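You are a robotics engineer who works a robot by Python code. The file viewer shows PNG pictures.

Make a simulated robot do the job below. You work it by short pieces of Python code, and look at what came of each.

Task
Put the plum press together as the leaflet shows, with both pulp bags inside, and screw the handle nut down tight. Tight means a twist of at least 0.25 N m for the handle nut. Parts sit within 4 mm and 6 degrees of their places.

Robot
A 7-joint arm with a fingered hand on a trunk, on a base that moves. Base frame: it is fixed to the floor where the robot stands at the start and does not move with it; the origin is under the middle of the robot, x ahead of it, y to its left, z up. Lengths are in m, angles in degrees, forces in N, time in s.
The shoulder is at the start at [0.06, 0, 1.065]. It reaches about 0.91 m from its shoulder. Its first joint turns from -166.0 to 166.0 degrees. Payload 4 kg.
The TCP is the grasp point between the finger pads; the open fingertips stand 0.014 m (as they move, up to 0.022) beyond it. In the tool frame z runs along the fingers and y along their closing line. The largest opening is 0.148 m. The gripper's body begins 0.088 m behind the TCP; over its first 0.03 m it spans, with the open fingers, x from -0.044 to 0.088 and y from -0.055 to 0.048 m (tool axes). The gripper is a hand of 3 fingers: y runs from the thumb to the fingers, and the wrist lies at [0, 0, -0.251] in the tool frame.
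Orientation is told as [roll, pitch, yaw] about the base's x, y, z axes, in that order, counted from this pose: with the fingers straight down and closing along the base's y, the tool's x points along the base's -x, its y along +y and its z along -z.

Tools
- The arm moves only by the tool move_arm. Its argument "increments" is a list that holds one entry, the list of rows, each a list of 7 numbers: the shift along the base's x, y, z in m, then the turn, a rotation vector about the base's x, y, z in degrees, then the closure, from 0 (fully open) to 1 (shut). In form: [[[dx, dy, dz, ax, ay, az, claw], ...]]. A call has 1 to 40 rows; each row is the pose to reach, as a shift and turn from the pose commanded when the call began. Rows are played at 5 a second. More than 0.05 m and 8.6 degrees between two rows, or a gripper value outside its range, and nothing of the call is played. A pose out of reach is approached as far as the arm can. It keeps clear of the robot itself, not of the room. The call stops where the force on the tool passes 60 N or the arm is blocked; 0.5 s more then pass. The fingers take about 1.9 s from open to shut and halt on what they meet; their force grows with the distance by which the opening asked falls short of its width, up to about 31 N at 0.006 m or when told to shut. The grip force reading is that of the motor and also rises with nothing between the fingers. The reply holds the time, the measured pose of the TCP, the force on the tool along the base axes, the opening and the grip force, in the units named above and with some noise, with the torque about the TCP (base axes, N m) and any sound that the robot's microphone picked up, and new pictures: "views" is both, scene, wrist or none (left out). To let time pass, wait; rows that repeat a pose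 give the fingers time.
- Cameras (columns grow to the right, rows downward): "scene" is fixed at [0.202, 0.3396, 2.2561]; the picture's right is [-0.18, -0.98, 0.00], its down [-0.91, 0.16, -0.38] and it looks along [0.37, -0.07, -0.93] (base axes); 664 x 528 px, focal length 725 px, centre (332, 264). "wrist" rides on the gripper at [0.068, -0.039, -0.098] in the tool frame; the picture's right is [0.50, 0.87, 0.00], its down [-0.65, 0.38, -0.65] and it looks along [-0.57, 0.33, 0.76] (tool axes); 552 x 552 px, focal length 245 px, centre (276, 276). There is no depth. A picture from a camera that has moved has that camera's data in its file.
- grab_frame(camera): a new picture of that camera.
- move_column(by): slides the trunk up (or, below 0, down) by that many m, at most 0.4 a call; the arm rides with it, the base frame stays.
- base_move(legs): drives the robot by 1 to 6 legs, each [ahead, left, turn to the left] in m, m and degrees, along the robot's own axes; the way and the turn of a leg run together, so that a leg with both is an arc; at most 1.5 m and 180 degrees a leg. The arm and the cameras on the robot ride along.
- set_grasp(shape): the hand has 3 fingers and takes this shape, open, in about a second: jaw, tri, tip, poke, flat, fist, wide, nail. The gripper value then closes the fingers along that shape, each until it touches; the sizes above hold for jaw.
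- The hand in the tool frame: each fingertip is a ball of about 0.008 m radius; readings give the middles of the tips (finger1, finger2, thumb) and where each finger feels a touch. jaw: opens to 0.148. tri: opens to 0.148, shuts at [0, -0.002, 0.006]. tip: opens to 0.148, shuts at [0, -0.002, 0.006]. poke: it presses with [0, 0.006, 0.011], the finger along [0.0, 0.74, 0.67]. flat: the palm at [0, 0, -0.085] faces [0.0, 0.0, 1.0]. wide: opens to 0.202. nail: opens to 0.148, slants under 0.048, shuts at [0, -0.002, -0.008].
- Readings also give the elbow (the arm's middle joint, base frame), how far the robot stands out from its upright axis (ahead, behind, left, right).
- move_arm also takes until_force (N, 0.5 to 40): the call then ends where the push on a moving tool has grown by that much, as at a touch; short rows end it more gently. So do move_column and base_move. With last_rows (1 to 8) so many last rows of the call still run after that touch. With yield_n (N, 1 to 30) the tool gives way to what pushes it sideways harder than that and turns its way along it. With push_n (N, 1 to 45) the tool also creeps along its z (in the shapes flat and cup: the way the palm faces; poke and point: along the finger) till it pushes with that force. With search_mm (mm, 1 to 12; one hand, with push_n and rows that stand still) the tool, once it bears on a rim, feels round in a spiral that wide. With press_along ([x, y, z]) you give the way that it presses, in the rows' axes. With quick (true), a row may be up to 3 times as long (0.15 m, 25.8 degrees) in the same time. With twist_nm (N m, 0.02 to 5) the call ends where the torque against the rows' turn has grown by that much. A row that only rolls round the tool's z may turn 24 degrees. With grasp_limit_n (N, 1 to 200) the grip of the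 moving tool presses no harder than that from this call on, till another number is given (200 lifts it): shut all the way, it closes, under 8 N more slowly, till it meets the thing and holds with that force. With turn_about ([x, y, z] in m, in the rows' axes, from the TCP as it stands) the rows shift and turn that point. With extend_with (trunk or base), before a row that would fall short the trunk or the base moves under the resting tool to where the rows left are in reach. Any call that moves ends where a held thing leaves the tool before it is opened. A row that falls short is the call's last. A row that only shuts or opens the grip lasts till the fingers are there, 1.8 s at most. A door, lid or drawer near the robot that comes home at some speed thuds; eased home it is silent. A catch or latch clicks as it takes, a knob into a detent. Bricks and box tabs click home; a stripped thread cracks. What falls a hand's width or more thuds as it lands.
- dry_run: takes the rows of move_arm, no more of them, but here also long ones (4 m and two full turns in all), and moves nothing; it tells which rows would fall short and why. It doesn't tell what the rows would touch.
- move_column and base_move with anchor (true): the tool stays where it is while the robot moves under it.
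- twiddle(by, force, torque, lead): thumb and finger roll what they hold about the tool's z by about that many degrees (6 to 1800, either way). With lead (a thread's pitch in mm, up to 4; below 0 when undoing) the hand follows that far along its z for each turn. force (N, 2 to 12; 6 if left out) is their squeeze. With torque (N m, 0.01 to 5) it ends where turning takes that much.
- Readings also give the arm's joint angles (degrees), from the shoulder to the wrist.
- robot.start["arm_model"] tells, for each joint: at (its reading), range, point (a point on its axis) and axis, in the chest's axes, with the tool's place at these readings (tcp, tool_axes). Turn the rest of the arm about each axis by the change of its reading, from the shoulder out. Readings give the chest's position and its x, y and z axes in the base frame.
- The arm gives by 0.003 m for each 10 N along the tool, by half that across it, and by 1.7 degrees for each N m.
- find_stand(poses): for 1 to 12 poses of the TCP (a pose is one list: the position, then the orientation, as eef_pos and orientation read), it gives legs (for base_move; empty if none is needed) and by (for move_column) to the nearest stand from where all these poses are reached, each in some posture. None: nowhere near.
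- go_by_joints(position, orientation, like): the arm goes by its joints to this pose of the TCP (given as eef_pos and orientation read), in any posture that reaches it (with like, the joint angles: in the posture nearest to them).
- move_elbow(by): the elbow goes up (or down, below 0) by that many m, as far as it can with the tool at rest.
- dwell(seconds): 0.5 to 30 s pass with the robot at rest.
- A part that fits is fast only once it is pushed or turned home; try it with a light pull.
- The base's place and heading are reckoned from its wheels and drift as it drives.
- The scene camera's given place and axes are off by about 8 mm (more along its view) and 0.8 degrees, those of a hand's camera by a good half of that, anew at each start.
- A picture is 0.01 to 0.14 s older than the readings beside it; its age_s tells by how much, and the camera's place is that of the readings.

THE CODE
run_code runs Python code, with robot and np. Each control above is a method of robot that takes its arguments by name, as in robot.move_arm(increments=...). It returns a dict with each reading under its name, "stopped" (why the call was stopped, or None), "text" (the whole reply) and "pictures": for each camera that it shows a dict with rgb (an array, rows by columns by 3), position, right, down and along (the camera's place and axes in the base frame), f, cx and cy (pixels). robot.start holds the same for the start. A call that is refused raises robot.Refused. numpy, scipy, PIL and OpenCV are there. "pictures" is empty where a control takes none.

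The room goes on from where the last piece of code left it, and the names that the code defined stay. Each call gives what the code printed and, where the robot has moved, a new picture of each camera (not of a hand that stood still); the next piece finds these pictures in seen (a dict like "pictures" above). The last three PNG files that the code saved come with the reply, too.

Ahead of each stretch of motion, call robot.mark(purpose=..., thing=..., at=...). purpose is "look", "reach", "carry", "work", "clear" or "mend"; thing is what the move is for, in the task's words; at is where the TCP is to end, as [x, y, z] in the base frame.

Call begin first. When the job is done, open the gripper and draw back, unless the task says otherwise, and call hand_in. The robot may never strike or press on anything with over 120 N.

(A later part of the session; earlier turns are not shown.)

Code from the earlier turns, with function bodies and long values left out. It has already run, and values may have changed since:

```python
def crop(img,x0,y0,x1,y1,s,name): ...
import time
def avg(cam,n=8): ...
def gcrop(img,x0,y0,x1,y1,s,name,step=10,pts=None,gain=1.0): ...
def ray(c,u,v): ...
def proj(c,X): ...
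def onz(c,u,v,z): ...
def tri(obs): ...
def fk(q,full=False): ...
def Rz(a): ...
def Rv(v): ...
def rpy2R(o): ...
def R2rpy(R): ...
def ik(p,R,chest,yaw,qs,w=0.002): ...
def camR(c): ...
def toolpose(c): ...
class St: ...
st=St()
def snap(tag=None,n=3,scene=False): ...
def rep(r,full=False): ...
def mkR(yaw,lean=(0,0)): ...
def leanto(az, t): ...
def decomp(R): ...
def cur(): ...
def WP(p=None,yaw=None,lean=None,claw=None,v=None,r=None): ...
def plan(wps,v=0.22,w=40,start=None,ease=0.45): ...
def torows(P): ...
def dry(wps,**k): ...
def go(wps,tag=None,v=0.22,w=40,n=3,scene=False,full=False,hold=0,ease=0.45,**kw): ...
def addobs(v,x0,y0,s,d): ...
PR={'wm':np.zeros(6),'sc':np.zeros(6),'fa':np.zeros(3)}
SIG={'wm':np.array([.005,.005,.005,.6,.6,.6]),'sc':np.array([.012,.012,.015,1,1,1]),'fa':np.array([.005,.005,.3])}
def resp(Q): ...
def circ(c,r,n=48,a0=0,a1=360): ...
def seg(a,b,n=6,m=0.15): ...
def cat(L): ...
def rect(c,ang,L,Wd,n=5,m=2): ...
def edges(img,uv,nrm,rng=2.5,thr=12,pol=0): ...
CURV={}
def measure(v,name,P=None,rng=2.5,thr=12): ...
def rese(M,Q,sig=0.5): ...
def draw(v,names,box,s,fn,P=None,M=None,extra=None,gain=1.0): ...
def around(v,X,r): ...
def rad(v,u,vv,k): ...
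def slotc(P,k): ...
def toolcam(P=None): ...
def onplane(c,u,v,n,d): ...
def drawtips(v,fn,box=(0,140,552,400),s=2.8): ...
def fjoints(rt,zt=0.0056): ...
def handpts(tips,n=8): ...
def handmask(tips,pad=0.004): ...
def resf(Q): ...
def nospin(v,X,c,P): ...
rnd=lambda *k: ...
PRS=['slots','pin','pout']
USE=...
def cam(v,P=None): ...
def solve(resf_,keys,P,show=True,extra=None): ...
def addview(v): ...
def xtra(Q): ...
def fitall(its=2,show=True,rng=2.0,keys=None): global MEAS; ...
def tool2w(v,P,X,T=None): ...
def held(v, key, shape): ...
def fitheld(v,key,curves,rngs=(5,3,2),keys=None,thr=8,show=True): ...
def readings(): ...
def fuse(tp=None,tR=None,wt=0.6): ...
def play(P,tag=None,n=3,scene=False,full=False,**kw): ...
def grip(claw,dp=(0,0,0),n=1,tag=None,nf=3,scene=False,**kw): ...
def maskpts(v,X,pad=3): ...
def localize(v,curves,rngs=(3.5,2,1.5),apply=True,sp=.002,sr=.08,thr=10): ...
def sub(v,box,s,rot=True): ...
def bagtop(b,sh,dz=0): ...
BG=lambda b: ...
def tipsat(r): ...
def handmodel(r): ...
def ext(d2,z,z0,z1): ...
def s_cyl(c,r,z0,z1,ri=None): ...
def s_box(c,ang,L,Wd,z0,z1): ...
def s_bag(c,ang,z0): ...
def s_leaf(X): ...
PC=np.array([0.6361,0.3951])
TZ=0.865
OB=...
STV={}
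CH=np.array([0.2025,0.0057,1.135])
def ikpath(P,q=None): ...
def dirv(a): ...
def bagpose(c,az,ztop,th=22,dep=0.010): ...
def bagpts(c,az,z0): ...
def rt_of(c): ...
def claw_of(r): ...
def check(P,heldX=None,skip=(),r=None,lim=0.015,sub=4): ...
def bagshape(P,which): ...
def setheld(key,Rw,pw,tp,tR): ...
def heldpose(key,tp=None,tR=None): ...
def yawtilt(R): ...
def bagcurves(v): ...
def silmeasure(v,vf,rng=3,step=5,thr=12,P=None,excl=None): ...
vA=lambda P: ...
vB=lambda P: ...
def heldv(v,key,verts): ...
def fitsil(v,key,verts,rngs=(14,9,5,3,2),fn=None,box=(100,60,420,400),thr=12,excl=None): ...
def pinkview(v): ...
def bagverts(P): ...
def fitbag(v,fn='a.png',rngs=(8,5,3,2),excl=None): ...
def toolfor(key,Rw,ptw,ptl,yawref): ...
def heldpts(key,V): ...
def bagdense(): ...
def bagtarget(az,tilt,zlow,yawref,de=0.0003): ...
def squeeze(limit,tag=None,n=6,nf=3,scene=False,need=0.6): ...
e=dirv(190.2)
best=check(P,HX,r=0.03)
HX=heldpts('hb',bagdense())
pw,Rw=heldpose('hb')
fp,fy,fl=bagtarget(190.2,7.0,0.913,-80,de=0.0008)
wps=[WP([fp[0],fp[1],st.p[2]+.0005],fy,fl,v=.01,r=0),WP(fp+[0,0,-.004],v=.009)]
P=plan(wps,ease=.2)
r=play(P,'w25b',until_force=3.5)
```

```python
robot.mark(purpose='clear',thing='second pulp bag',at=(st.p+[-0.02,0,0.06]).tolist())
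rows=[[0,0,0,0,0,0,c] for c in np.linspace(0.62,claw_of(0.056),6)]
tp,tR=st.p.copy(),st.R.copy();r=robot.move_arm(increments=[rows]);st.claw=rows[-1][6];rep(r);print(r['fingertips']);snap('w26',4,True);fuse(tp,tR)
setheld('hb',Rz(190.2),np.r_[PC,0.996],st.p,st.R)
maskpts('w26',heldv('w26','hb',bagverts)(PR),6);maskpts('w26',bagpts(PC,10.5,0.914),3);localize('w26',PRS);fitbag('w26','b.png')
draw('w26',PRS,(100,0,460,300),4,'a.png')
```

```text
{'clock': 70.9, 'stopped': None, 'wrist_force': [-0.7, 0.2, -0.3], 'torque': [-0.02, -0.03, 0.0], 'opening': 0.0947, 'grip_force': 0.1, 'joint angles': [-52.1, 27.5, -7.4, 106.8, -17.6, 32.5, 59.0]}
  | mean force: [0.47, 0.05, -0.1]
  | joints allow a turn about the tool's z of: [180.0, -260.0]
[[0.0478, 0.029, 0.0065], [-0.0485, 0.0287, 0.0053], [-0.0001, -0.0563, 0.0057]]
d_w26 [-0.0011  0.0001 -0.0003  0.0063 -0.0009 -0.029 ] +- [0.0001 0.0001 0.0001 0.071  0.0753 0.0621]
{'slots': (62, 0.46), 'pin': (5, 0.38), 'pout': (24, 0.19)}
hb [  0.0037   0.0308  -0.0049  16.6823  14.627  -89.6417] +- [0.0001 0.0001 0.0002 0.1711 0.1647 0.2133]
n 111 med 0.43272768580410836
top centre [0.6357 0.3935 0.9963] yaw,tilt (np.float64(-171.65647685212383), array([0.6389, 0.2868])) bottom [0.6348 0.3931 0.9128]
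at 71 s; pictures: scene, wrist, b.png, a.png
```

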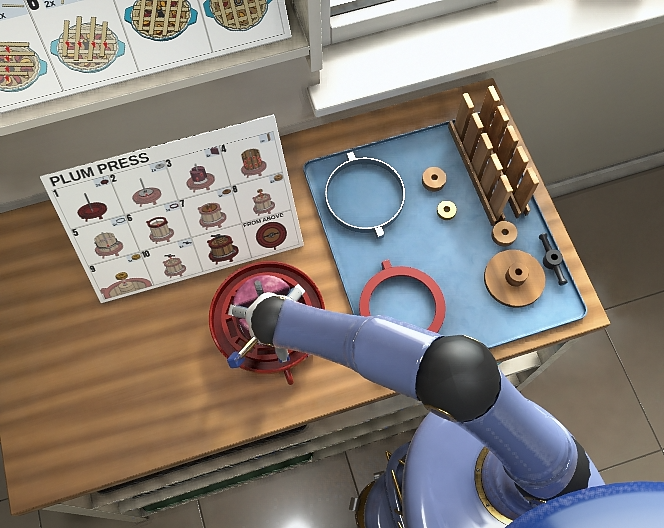

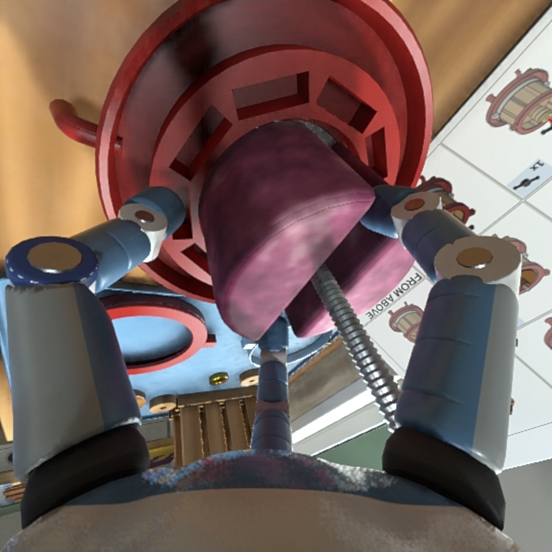

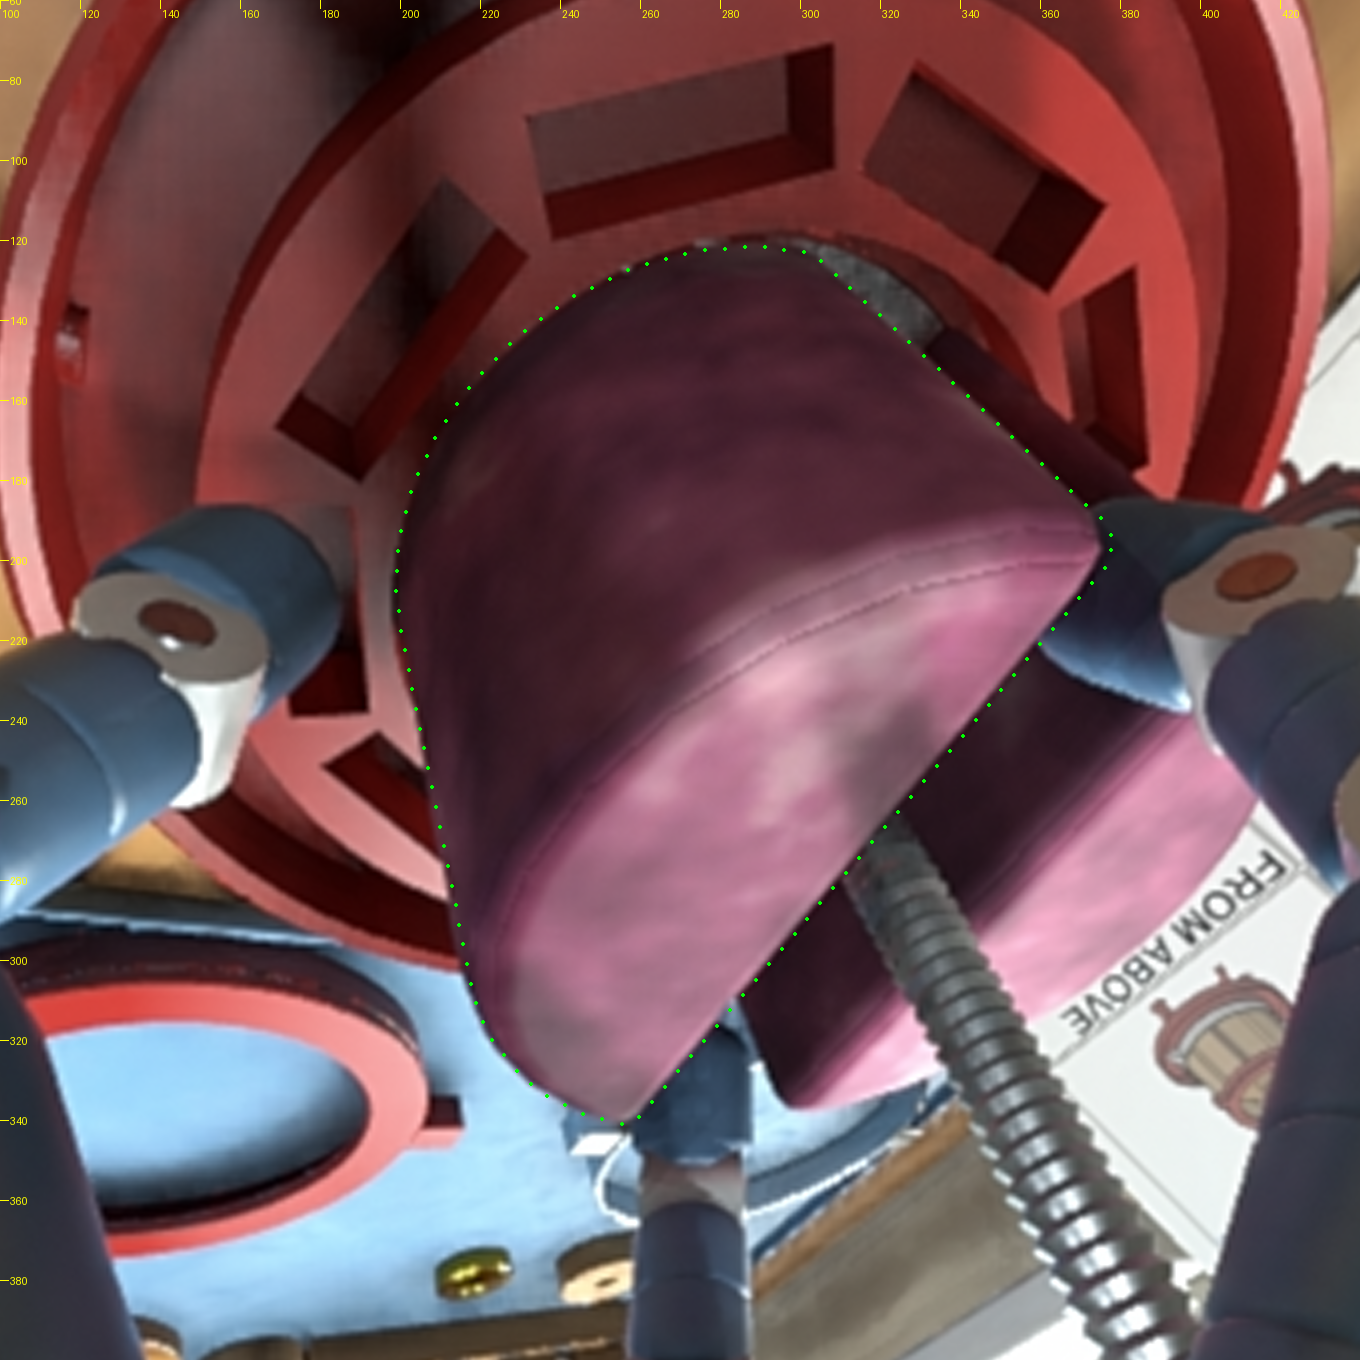

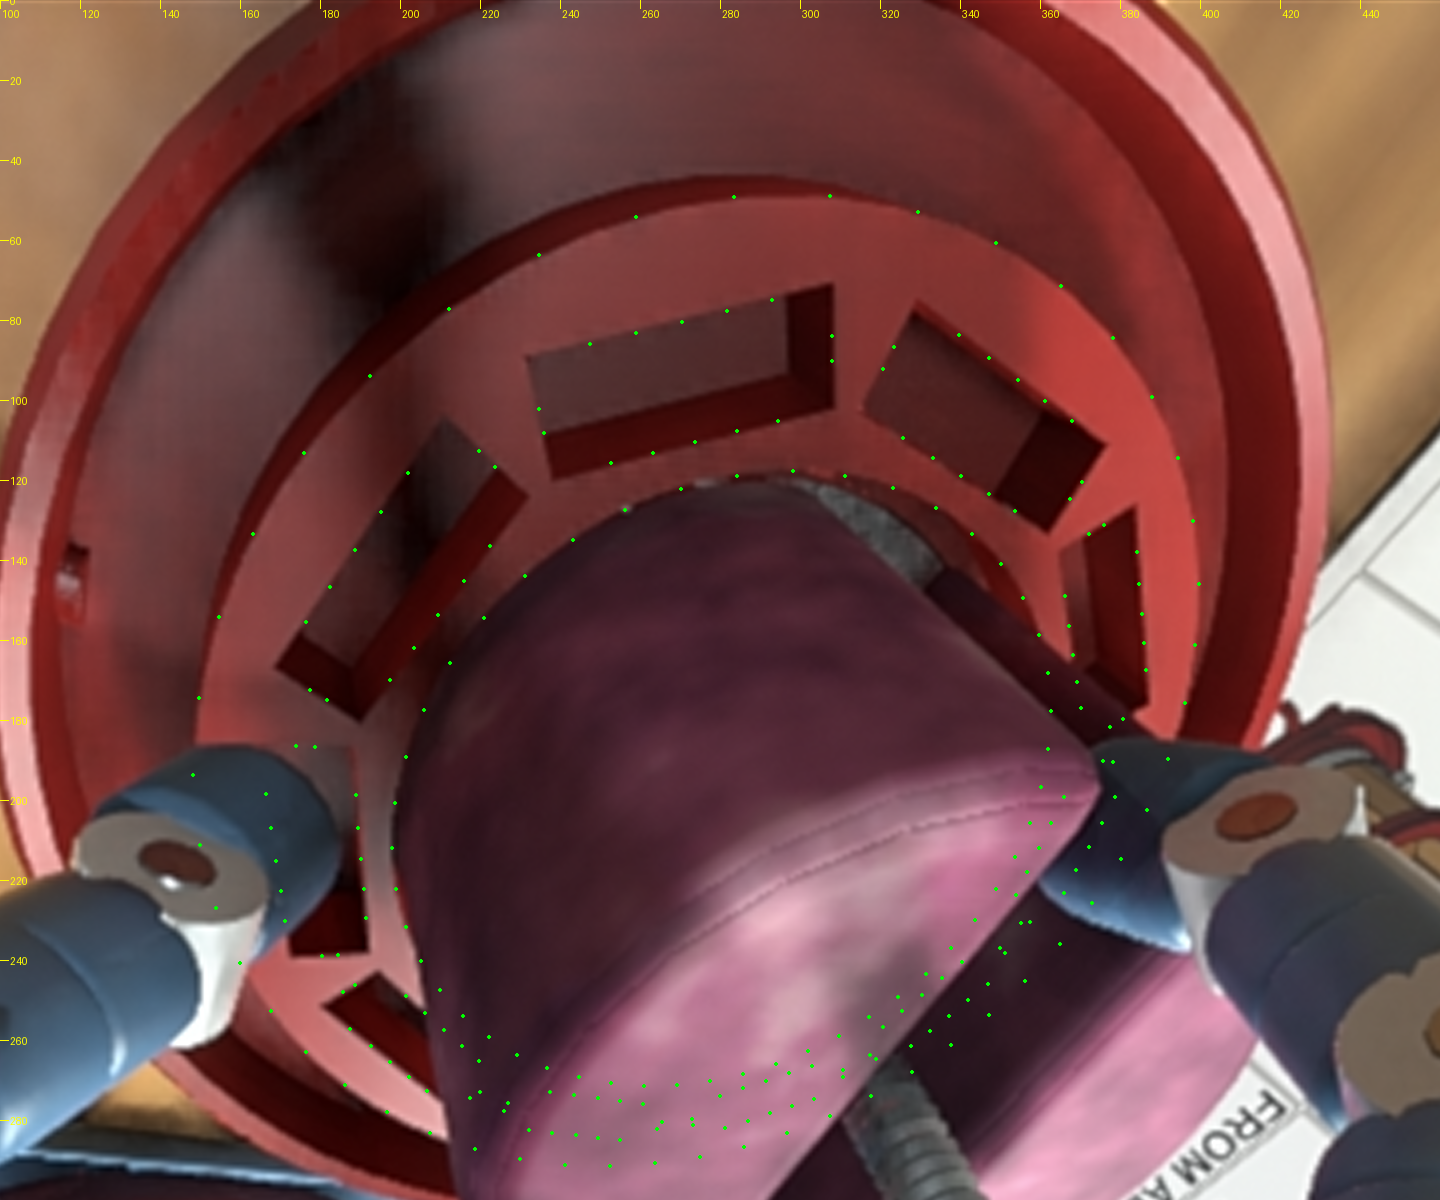

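```python
OB['bagN']=s_bag([0.6352,0.3933],188.5,0.913)
for v in('w11','w12'):
    maskpts(v,held(v,'hs',lambda P:circ([0,0,0],0.058))(PR)[0])
maskpts('w19',heldv('w19','hb',bagverts)(PR),4)
NEW={'w10':PRS+['ring_i','ring_o','blockB_o'],'w11':PRS,'w13':PRS,'w14':['pdisk','plate_o','plate_i','ring_o','blockA_o','blockA_i'],'w18':PRS,'w20':PRS,'w21':['blockA_i','blockB_o'],'w24':PRS,'w26':PRS}
for v in NEW:
    USE[v]=NEW[v];d=PR.get('d_'+v,np.zeros(6)).copy();addview(v);PR['d_'+v]=d;SIG['d_'+v]=np.array([.0007]*3+[.08]*3)
maskpts('w14',vB(PR),3);maskpts('w21',vA(PR),3)
t=time.time();fitall(2,show=['wm','sc','press','slot','pring','p_spin_top','ring','p_plate','p_nut','p_washer','p_blockA','p_blockB']+['d_'+v for v in USE]);print(time.time()-t)
```

```text
wm [ 0.0016  0.002  -0.0004  0.1888 -0.1236 -0.0194] +- [0.0004 0.0003 0.0006 0.0561 0.0664 0.065 ]
sc [ 0.0088 -0.0012 -0.0269 -0.6354 -0.3308  0.2855] +- [0.0026 0.0034 0.0022 0.1157 0.136  0.0744]
p_blockA [ 0.7383 -0.104   0.882 ] +- [0.0006 0.0005 0.0009]
p_blockB [0.8865 0.0079 0.8813] +- [0.0006 0.0004 0.0007]
p_nut [ 0.665  -0.1832  0.8899] +- [0.0008 0.0007 0.0012]
p_plate [ 0.6416 -0.0995  0.9062] +- [0.0006 0.0005 0.0008]
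p_spin_top [0.6363 0.3938 1.1035] +- [0.0005 0.0008 0.001 ]
p_washer [ 0.8122 -0.0017  0.8753] +- [0.0006 0.0004 0.0008]
press [  0.6367   0.3949   0.9261 172.2469] +- [0.0003 0.0003 0.0006 0.0881]
slot [0.0699 0.0375 0.0126] +- [0.0001 0.0001 0.0001]
pring [0.0592 0.0859] +- [0.0001 0.0001]
ring [0.6205 0.1346 0.8834] +- [0.0004 0.0003 0.0007]
d_w0 [-0.0006  0.     -0.      0.0055  0.05    0.0283] +- [0.0008 0.0008 0.0005 0.0552 0.0581 0.0621]
d_w1 [ 0.0006 -0.     -0.0003  0.0337  0.0173 -0.0359] +- [0.0008 0.0008 0.0006 0.0594 0.0628 0.0622]
d_w2 [ 0.0003  0.0001 -0.0008  0.0144  0.0439  0.0261] +- [0.0006 0.0006 0.0005 0.0558 0.0608 0.0449]
d_w3 [-0.0003  0.0003  0.0007  0.0433  0.0501 -0.0423] +- [0.0005 0.0004 0.0004 0.0627 0.0665 0.0442]
d_w4 [ 0.0002  0.001   0.0004  0.0155 -0.0033 -0.0221] +- [0.0004 0.0004 0.0005 0.0774 0.0744 0.0648]
d_w5 [ 0.0002  0.     -0.0005  0.0024 -0.0025 -0.0001] +- [0.0004 0.0004 0.0006 0.0795 0.0795 0.08  ]
d_w6 [ 0.001  -0.0002  0.0008  0.0062  0.001  -0.0003] +- [0.0004 0.0004 0.0005 0.0792 0.0796 0.08  ]
d_w8 [ 0.0001  0.0003 -0.0016 -0.0699 -0.07   -0.0229] +- [0.0004 0.0004 0.0004 0.0669 0.0717 0.0535]
d_w9 [-0.0003 -0.0014  0.0005 -0.0333 -0.0285 -0.0173] +- [0.0004 0.0004 0.0003 0.0581 0.0639 0.0404]
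d_w10 [ 0.0001 -0.0004  0.0001 -0.0431 -0.0425  0.0688] +- [0.0004 0.0004 0.0004 0.0636 0.0676 0.0465]
d_w11 [-0.0001  0.0001 -0.0001  0.0049  0.0028 -0.0181] +- [0.0004 0.0003 0.0005 0.0765 0.0771 0.07  ]
d_w13 [ 0.0002  0.0002 -0.0003  0.0033 -0.0016  0.007 ] +- [0.0003 0.0003 0.0003 0.0754 0.0745 0.0651]
d_w14 [-0.0002 -0.0002  0.0002  0.0033 -0.0122 -0.0132] +- [0.0005 0.0005 0.0005 0.0763 0.0755 0.0768]
d_w18 [ 0.0001  0.0007 -0.0004  0.0172 -0.0078 -0.0025] +- [0.0004 0.0003 0.0004 0.0778 0.0756 0.068 ]
d_w20 [-0.0001 -0.0007  0.0004  0.0043  0.0108  0.0253] +- [0.0004 0.0003 0.0003 0.0752 0.0735 0.0648]
d_w21 [-0.     -0.0003  0.     -0.0061 -0.0021 -0.0116] +- [0.0005 0.0005 0.0005 0.0776 0.0768 0.0754]
d_w24 [ 0.      0.0004  0.0006  0.0176 -0.004   0.0176] +- [0.0003 0.0003 0.0004 0.077  0.077  0.0687]
d_w26 [-0.0006  0.0001 -0.0001  0.0086  0.0053 -0.0158] +- [0.0003 0.0003 0.0003 0.0732 0.0763 0.0666]
{('w8', 'ring_i'): 0.47}
55.806849241256714
at 71 s; pictures: none, as the robot has not moved
```

```python
PC=np.array([0.6366,0.3948]);SP=np.array([0.6364,0.3942,1.1035])
PR['stsz']=np.array([0.035,0.010,0.9988])
for k in STV:
    p=PR['p_stL'+k[1]]+([0,0,0] if k[0]=='L' else [0.007,-0.054,0]);PR['s'+k]=np.array([p[0],p[1],7.5])
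    CURV['top'+k]=dict(f=lambda P,k=k:rect([*P['s'+k][:2],P['stsz'][2]],P['s'+k][2],*P['stsz'][:2],6,3),pol=-1)
TOPS=['top'+k for k in STV]
vs={'s0':TOPS,'w0':TOPS[0::2]+['topR0','topR1'],'w1':TOPS[0::2],'w2':TOPS[0::2],'w21':['topL1','topL2','topL3','topR2','topR3','topR0'],'w14':['topR0','topL0']}
for g in(2.5,1.5,1.5):
    M=[measure(v,n,rng=g,thr=25) for v in vs for n in vs[v]];M=[m for m in M if m['ok'].any()]
    solve(lambda Q:rese(M,Q,.5),['stsz']+['s'+k for k in STV],PR,show=False)
for k in ['stsz']+['s'+k for k in STV]:print(k,PR[k])
def boxv(c,ang,L,Wd,z0,z1): return np.array([[sx*L/2,sy*Wd/2,0] for sx in(-1,1) for sy in(-1,1) for _ in(0,1)])@Rz(ang).T+np.array([[c[0],c[1],z] for _ in range(4) for z in(z0,z1)])
ex=np.concatenate([seg([*v[:2],0.866],[*v[:2],0.9988],12,0)[0] for k in('L0','R0','L2') for v in boxv(PR['s'+k],PR['s'+k][2],*PR['stsz'][:2],0,1)[::2]])
draw('w21',TOPS,(180,230,420,410),6,'a.png',extra=ex);draw('w14',TOPS,(190,265,330,425),8,'b.png',extra=ex);draw('s0',TOPS,(440,75,550,225),8,'c.png',extra=ex)
```

```text
stsz [0.0366 0.0118 0.9981]
sL0 [ 0.7905 -0.0954  7.3372]
sR0 [ 0.7974 -0.1495  7.7128]
sL1 [ 0.8389 -0.0889  8.1004]
sR1 [ 0.846  -0.143   8.8844]
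sL2 [ 0.8875 -0.0825  7.5506]
sR2 [ 0.8942 -0.1366  7.1981]
sL3 [ 0.9358 -0.076   7.8608]
sR3 [ 0.9426 -0.1303  7.5542]
sL4 [ 0.9843 -0.0697  7.7464]
sR4 [ 0.9914 -0.1241  7.9975]
at 71 s; pictures: a.png, b.png, c.png
```

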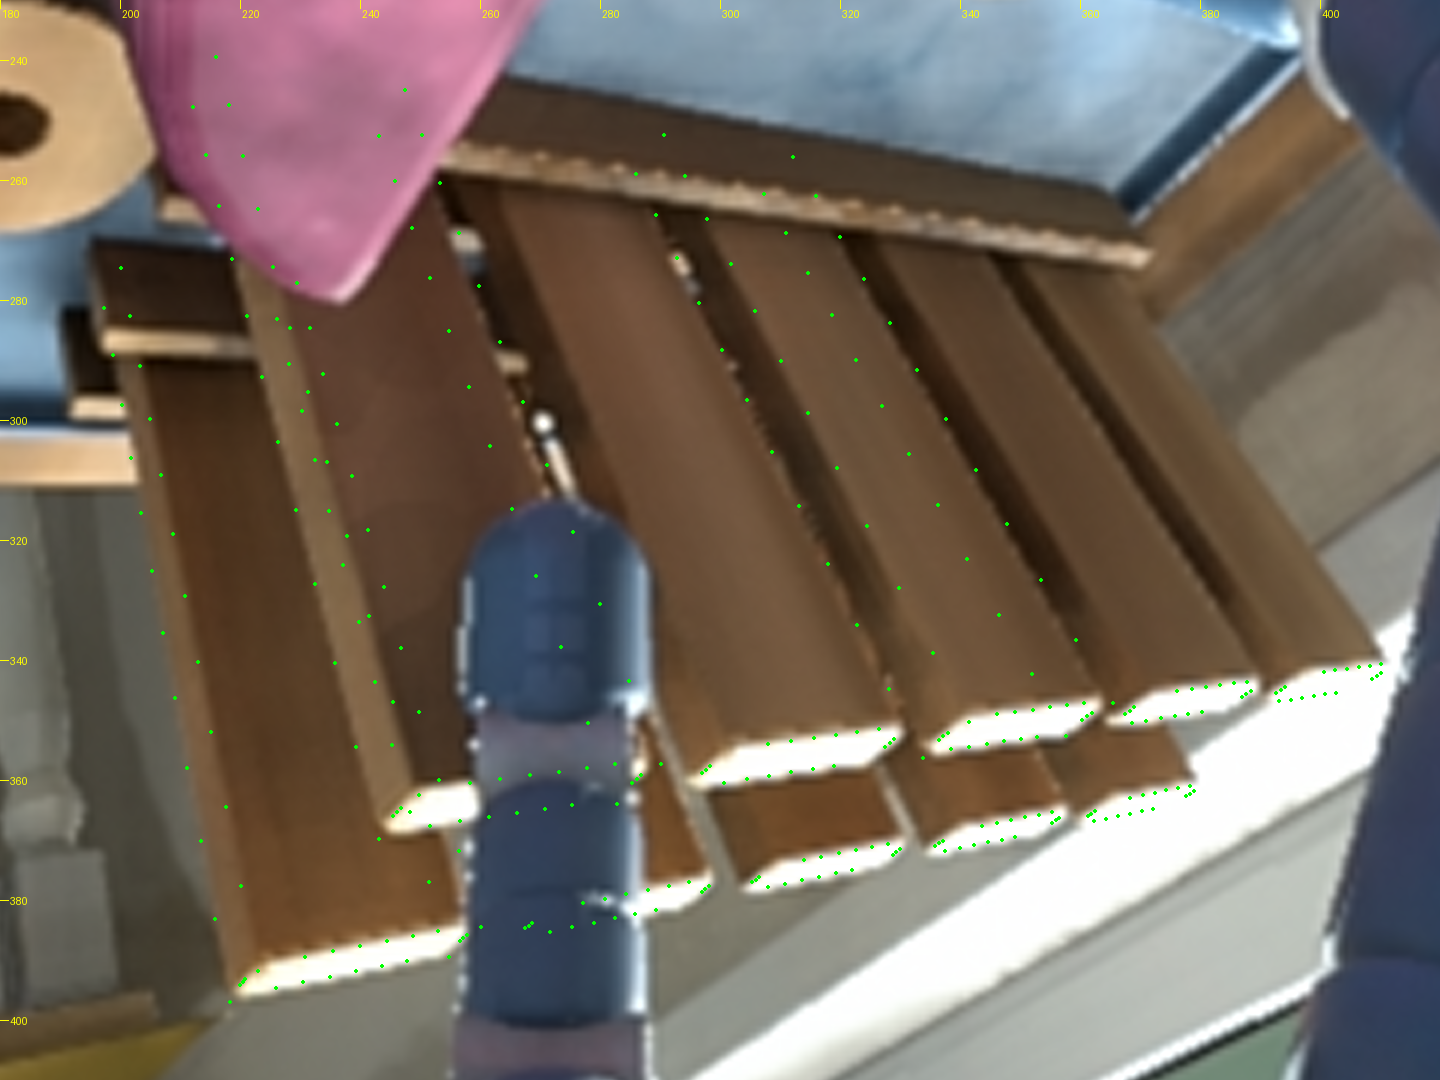

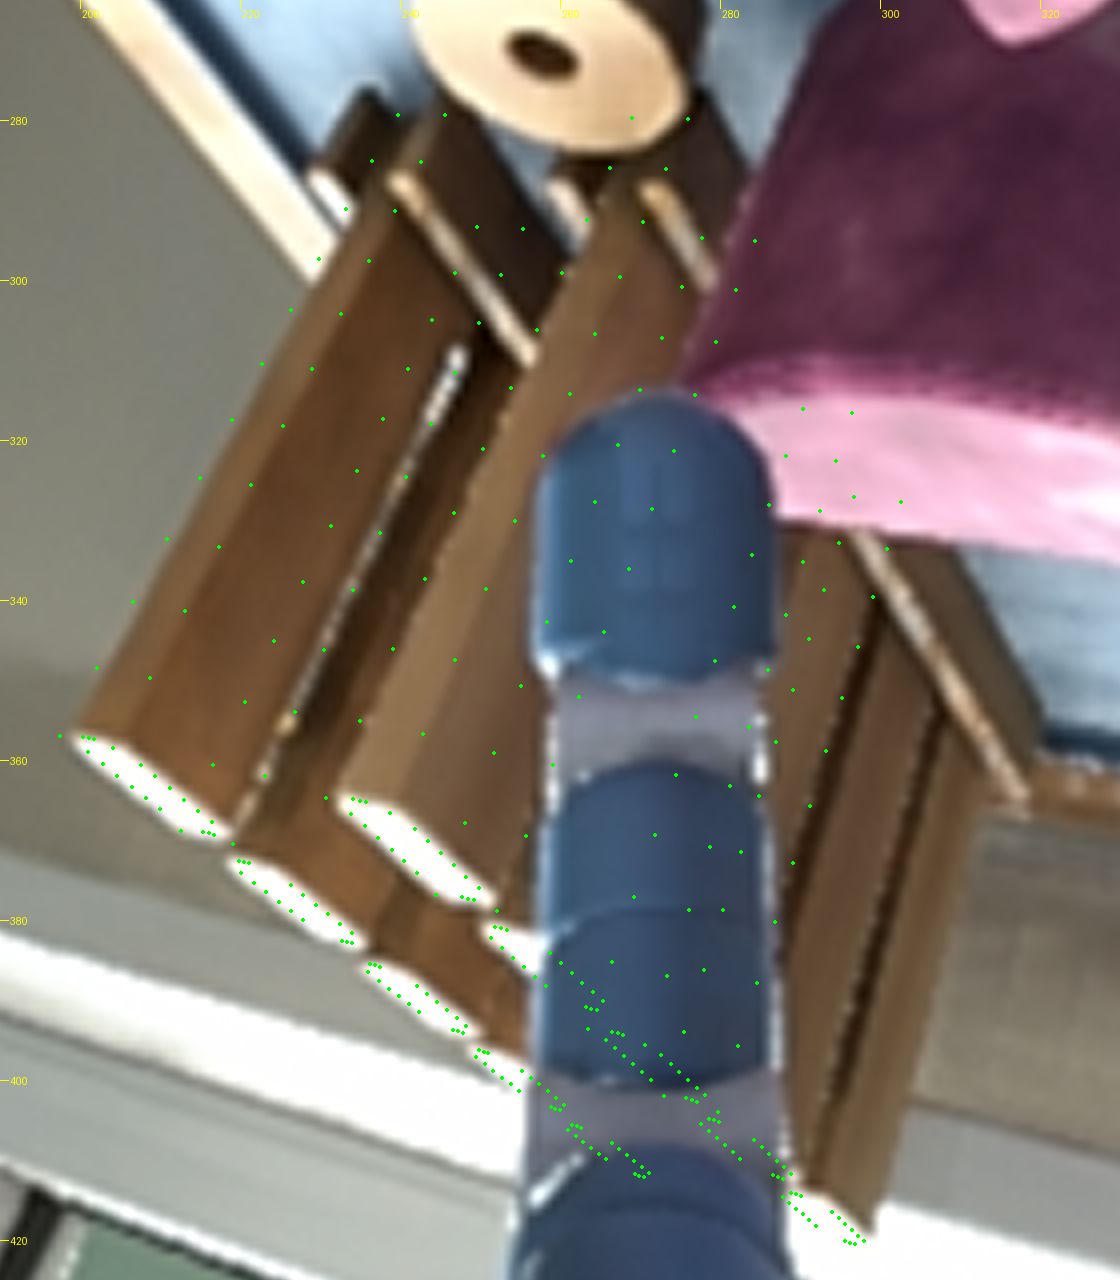

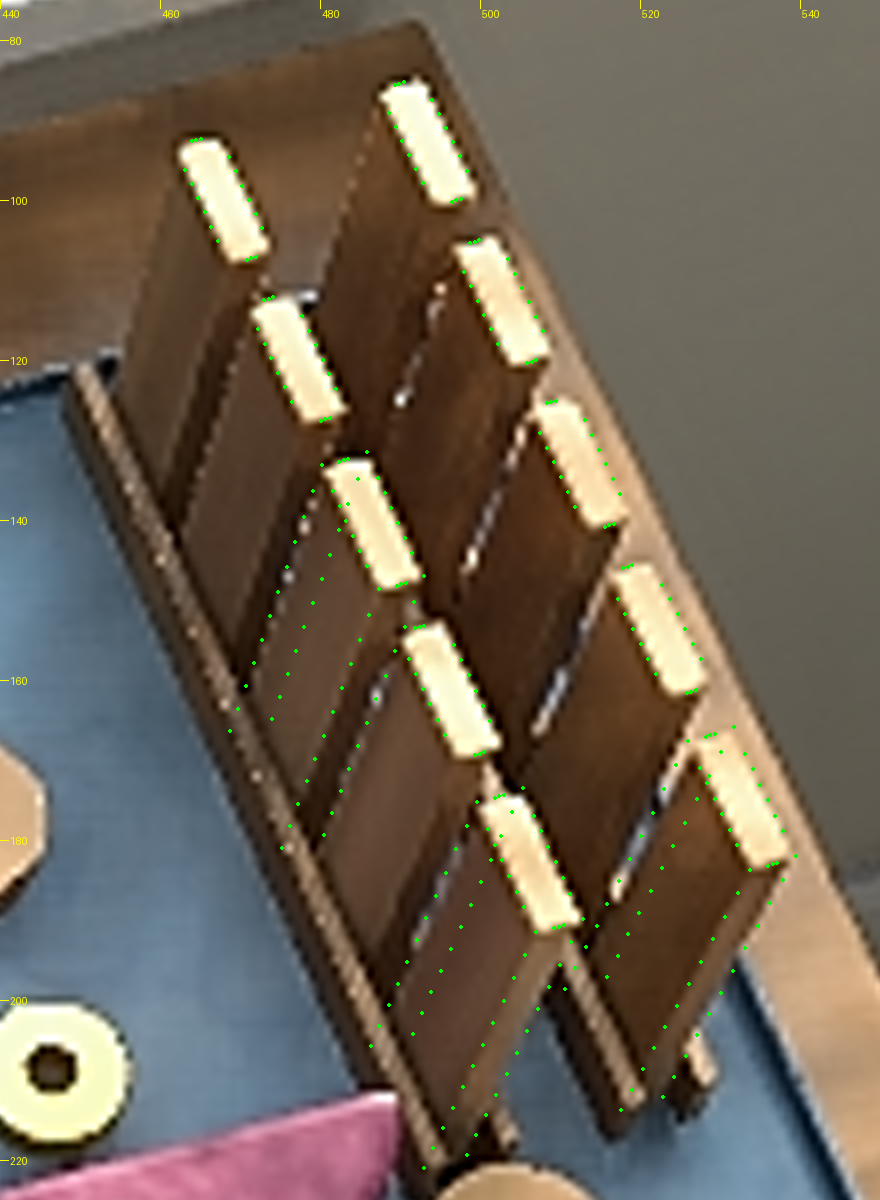

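```python
SL,SW,SH=0.035,0.010,0.133;ZT=0.998;ZF=0.908;ZR=0.926;SR=0.0699
for k in STV:
    STV[k]=np.r_[PR['s'+k][:2],ZT];OB['st'+k]=s_box(STV[k],7.55,SL,SW,TZ,ZT)
for row in 'LR':
    c=STV[row+'2']
    for sg in(-1,1):OB['rail%s%d'%(row,sg)]=s_box(c+dirv(97.55)*sg*0.0095,7.55,0.25,0.006,TZ,0.89)
OB['spindle']=s_cyl(PC,.006,.9,1.104)
def stavev(P=None): return boxv([0,0],0,SL,SW,-SH,0)
STD=np.concatenate([boxv([0,0],0,SL,SW,z,z)[::2] for z in np.linspace(-SH,0,12)]+[boxv([0,0],0,1e-6,SW,z,z)[::2] for z in np.linspace(-SH,0,6)])
# stave frame: x along its width, y toward the two fingers, z up
def graspfor(top,yaw,tilt,dep=0.012,yo=0.0043):
    ln=leanto(187.55,tilt);R=mkR(yaw,ln)
    return top+[0,0,-dep]+dirv(yaw+90)*yo-R[:,2]*0.0058,ln
def slotxy(az): return np.r_[PC,0]+dirv(az)*SR
def stavetarget(az,zb,yawref,dr=0,dt=0):
    return toolfor('hv',Rz(az+90),slotxy(az)+dirv(az)*dr+dirv(az+90)*dt+[0,0,zb],np.array([0,0,-SH]),yawref)
qq=np.array([10,50,0,50,0,60,-90.])
for k in STV:
    out=[]
    for tl in range(0,40,2):
        g,ln=graspfor(STV[k],7.55,tl);w=g+[0,0,0.035]-mkR(7.55,ln)[:,2]*0.251-(CH+Rz(6.94)@[0.06,0,0])
        if np.linalg.norm(w)<0.648:print(k,tl,np.linalg.norm(w));break
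az=100.25;top=slotxy(az)+[0,0,ZF+SH]
for a in(az-36,az+36):OB['t%d'%a]=s_box(slotxy(a),a+90,SL,SW,ZF,ZF+SH)
for dep in(.009,.012):
  for tl in(0,15,28):
    ln=leanto(az-90,tl);R=mkR(az+90,ln);g=top+[0,0,-dep]+dirv(az+180)*.0043-R[:,2]*.0058
    for r_ in(.015,.022,.028):print(dep,tl,r_,end=' ');check(np.array([[*g,az+90,*ln,0],[*g,az+90,*ln,0]]),r=r_,lim=0.012)
for a in(az-36,az+36):del OB['t%d'%a]
```

```text
L0 0 0.5567024741230324
R0 0 0.5756880379617038
L1 0 0.6016843295313399
R1 0 0.61940515941548
L2 0 0.6473877281336203
R2 4 0.6471546964941033
L3 12 0.641837782376241
R3 16 0.6414589915679654
L4 22 0.6449324942808865
R4 26 0.6451986568755688
0.009 0 0.015 clear: {'t64/f1': (-0.3, 0.0), 't136/f2': (-0.3, 0.0)} rows 2
0.009 0 0.022 clear: {'t64/f1': (-0.4, 0.0), 't136/f2': (-0.4, 0.0)} rows 2
0.009 0 0.028 clear: {'t64/f1': (-0.9, 0.0), 't136/f2': (-0.9, 0.0)} rows 2
0.009 15 0.015 clear: {'t64/f1': (-4.1, 0.0), 't136/f2': (2.1, 0.0)} rows 2
0.009 15 0.022 clear: {'t64/f1': (-4.8, 0.0), 't136/f2': (1.1, 0.0)} rows 2
0.009 15 0.028 clear: {'t64/f1': (-5.5, 0.0), 't136/f2': (0.6, 0.0)} rows 2
0.009 28 0.015 clear: {'t64/f1': (-8.5, 0.0), 't136/f2': (4.2, 0.0)} rows 2
0.009 28 0.022 clear: {'t64/f1': (-9.2, 0.0), 't136/f2': (2.8, 0.0)} rows 2
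0.009 28 0.028 clear: {'t64/f1': (-9.3, 0.0), 't136/f2': (2.8, 0.0)} rows 2
0.012 0 0.015 clear: {'t64/f1': (-1.5, 0.0), 't136/f2': (-1.5, 0.0)} rows 2
0.012 0 0.022 clear: {'t64/f1': (-1.9, 0.0), 't136/f2': (-1.9, 0.0)} rows 2
0.012 0 0.028 clear: {'t64/f1': (-2.1, 0.0), 't136/f2': (-2.1, 0.0)} rows 2
0.012 15 0.015 clear: {'t64/f1': (-4.5, 0.0), 't136/f2': (2.0, 0.0)} rows 2
0.012 15 0.022 clear: {'t64/f1': (-5.2, 0.0), 't136/f2': (1.1, 0.0)} rows 2
0.012 15 0.028 clear: {'t64/f1': (-5.7, 0.0), 't136/f2': (0.6, 0.0)} rows 2
0.012 28 0.015 clear: {'t64/f1': (-9.4, 0.0), 't136/f2': (4.1, 0.0)} rows 2
0.012 28 0.022 clear: {'t64/f1': (-9.2, 0.0), 't136/f2': (2.4, 0.0)} rows 2
0.012 28 0.028 clear: {'t64/f1': (-9.3, 0.0), 't136/f2': (2.5, 0.0)} rows 2
at 71 s; pictures: none, as the robot has not moved
```

```python
RO=0.030
def minclr(best): return min(v[0] for v in best.values())
g,ln=graspfor(STV['L0'],-172.45,0,0.011)
p=st.p;e=dirv(190.2)
wps=[WP(p+[0,0,.04],v=.1,r=.012),WP(p+e*.04+[0,0,.075],r=.02),WP([0.60,0.25,1.07],-105,(2,-10),r=.08),WP(g+[-0.005,0.02,0.055],-172.45,ln,claw_of(RO),r=.02),WP(g+[0,0,0.032],v=.1)]
P=dry(wps);best=check(P);ikpath(P)
robot.mark(purpose='reach',thing='stave',at=g.tolist())
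if minclr(best)>0.001:
    play(P,'p0',n=4,scene=True)
    ex=np.concatenate([seg([*v[:2],0.866],[*v[:2],ZT],12,0)[0] for k in('L0','R0') for v in boxv(STV[k],7.55,SL,SW,0,1)[::2]])
    draw('p0',TOPS+rnd('blockA','plate'),(0,0,552,470),2.8,'a.png',extra=ex)
```

```text
19 every row is in reach
fingertips at the last pose, as now bent (base frame): [[0.843, -0.121, 1.019], [0.748, -0.133, 1.019], [0.784, -0.044, 1.019]]
clear: {'spindle/palm': (9.0, 0.0), 'bagF/f1': (2.0, 0.0), 'bagN/f2': (4.1, 0.0)} rows 19
q min [-52.   9. -30.  78. -17.  33.  51.   0.   0.] 
q max [  0.8  40.3  -6.6 115.1  20.1  67.8  59.3   0.    0. ]
{'clock': 75.1, 'stopped': None, 'wrist_force': [1.1, -0.4, -0.7], 'torque': [0.02, 0.01, 0.01], 'opening': 0.0439, 'grip_force': 0.1, 'joint angles': [1.2, 40.7, -29.0, 77.2, 19.9, 67.5, 57.2]}
  | joints allow a turn about the tool's z of: [130.0, -270.0]
at [   0.7916   -0.0998    1.0246 -172.3701    0.03      0.1678    0.7027] err mm [ 0.5 -0.2 -0.2] deg [0.08 0.03 0.17]
at 75 s; pictures: scene, wrist, a.png
```

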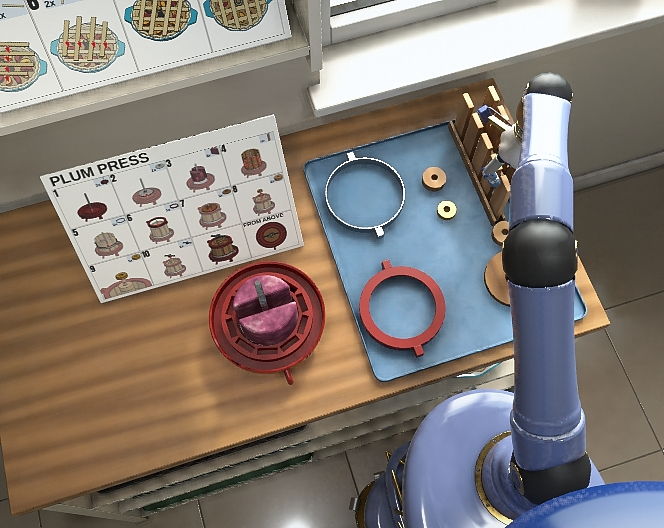

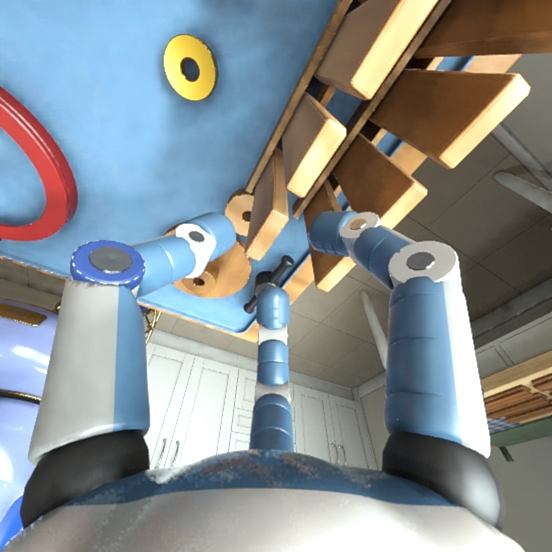

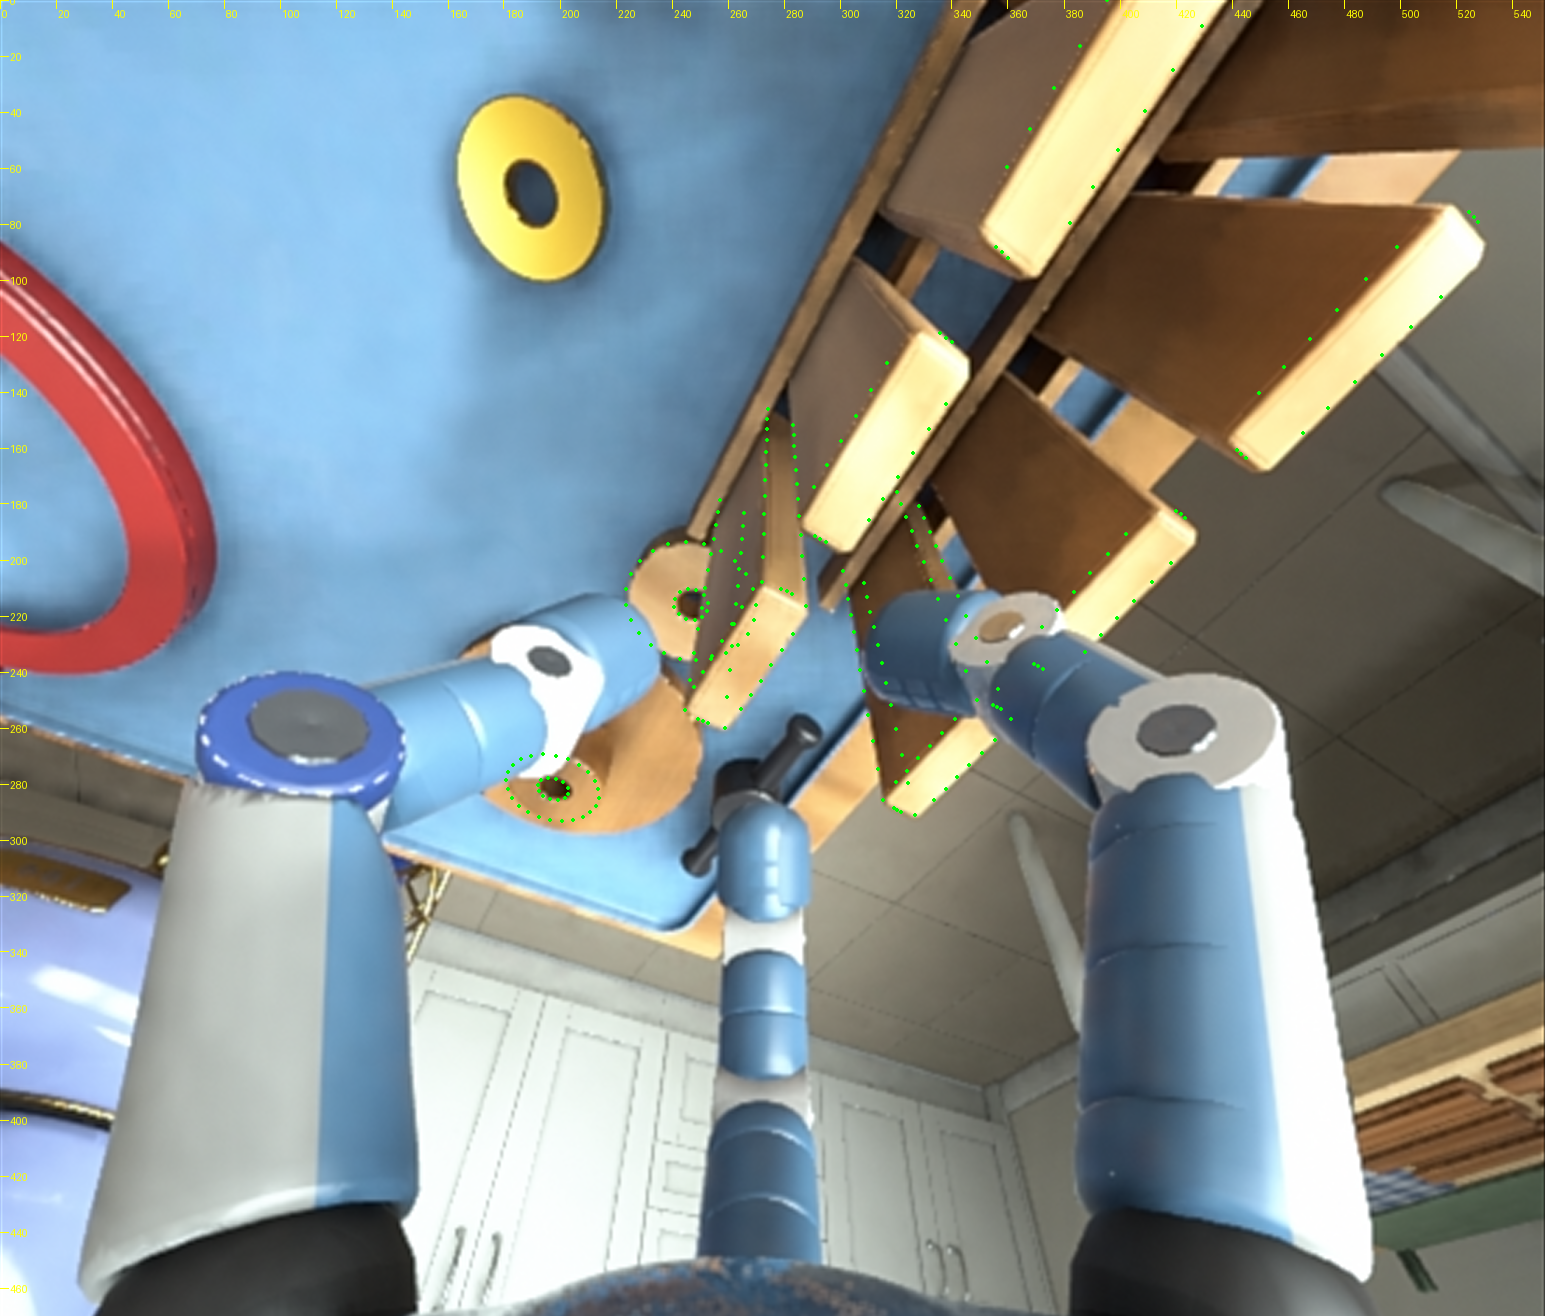

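```python
PR['d_p0']=np.zeros(6);SIG['d_p0']=np.array([.001]*3+[.08]*3)
for g_ in(3,2):
    M=[measure('p0',n,rng=g_,thr=20) for n in('topL0','topL1','topL2','topR0','topR1','topR2','washer_o','washer_i','plate_i','blockA_i')];M=[m for m in M if m['ok'].any()]
    solve(lambda Q:rese(M,Q,.6),['d_p0','stsz'],PR,show=g_==2)
st.p=st.w['tp']+PR['d_p0'][:3]
go([WP(g,-172.45,ln)],v=0.06)
r=squeeze(9,'g0',n=4)
setheld('hv',Rz(-172.45),STV['L0'],g,mkR(-172.45,ln));print(PR['hv'])
def drawheld(v,fn,box=(180,90,380,330),s=6,names=()):
    V=heldv(v,'hv',stavev)(PR);E=[(0,1),(2,3),(4,5),(6,7),(0,2),(2,6),(6,4),(4,0),(1,3),(3,7),(7,5),(5,1)]
    draw(v,names,box,s,fn,extra=np.concatenate([seg(V[a],V[b_],14 if abs(a-b_)==1 else 5,0)[0] for a,b_ in E]))
drawheld('g0','a.png')
```

```text
d_p0 [ 0.0003  0.0008  0.0009 -0.0664  0.059   0.0335] +- [0.0001 0.0001 0.0004 0.0487 0.0608 0.042 ]
stsz [0.0358 0.0109 0.9992] +- [0.0001 0.0001 0.0004]
{'clock': 76.6, 'stopped': None, 'wrist_force': [0.0, -0.1, 0.6], 'torque': [0.0, -0.01, -0.03], 'opening': 0.0438, 'grip_force': 0.0, 'joint angles': [0.4, 42.6, -29.7, 80.6, 22.2, 62.4, 55.5]}
  | joints allow a turn about the tool's z of: [130.0, -270.0]
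at [   0.7911   -0.0996    0.9928 -172.3874    0.0008   -0.1732    0.7027] err mm [-0.  0. -0.] deg [ 0.06  0.   -0.17]
{'clock': 78.9, 'stopped': None, 'wrist_force': [-0.3, -0.2, -0.5], 'torque': [-0.01, -0.01, 0.0], 'opening': 0.0141, 'grip_force': 8.9, 'joint angles': [0.5, 42.6, -29.7, 80.6, 22.2, 62.4, 55.4]}
  | mean force: [0.0, 0.13, 0.01]
  | touch: [[0.0059, 0.0017, 0.004], [-0.0075, 0.0024, 0.0039], [-0.0001, -0.0116, 0.0059]]
  | joints allow a turn about the tool's z of: [130.0, -270.0]
tips [[0.007, 0.0073, 0.0041], [-0.008, 0.007, 0.0027], [-0.0002, -0.0162, 0.0058]]
at [   0.7911   -0.0997    0.9928 -172.3565    0.0204   -0.2346    1.    ]
[ -0.      -0.0043  -0.0052   0.       0.     180.    ]
at 79 s; pictures: scene, wrist, a.png
```

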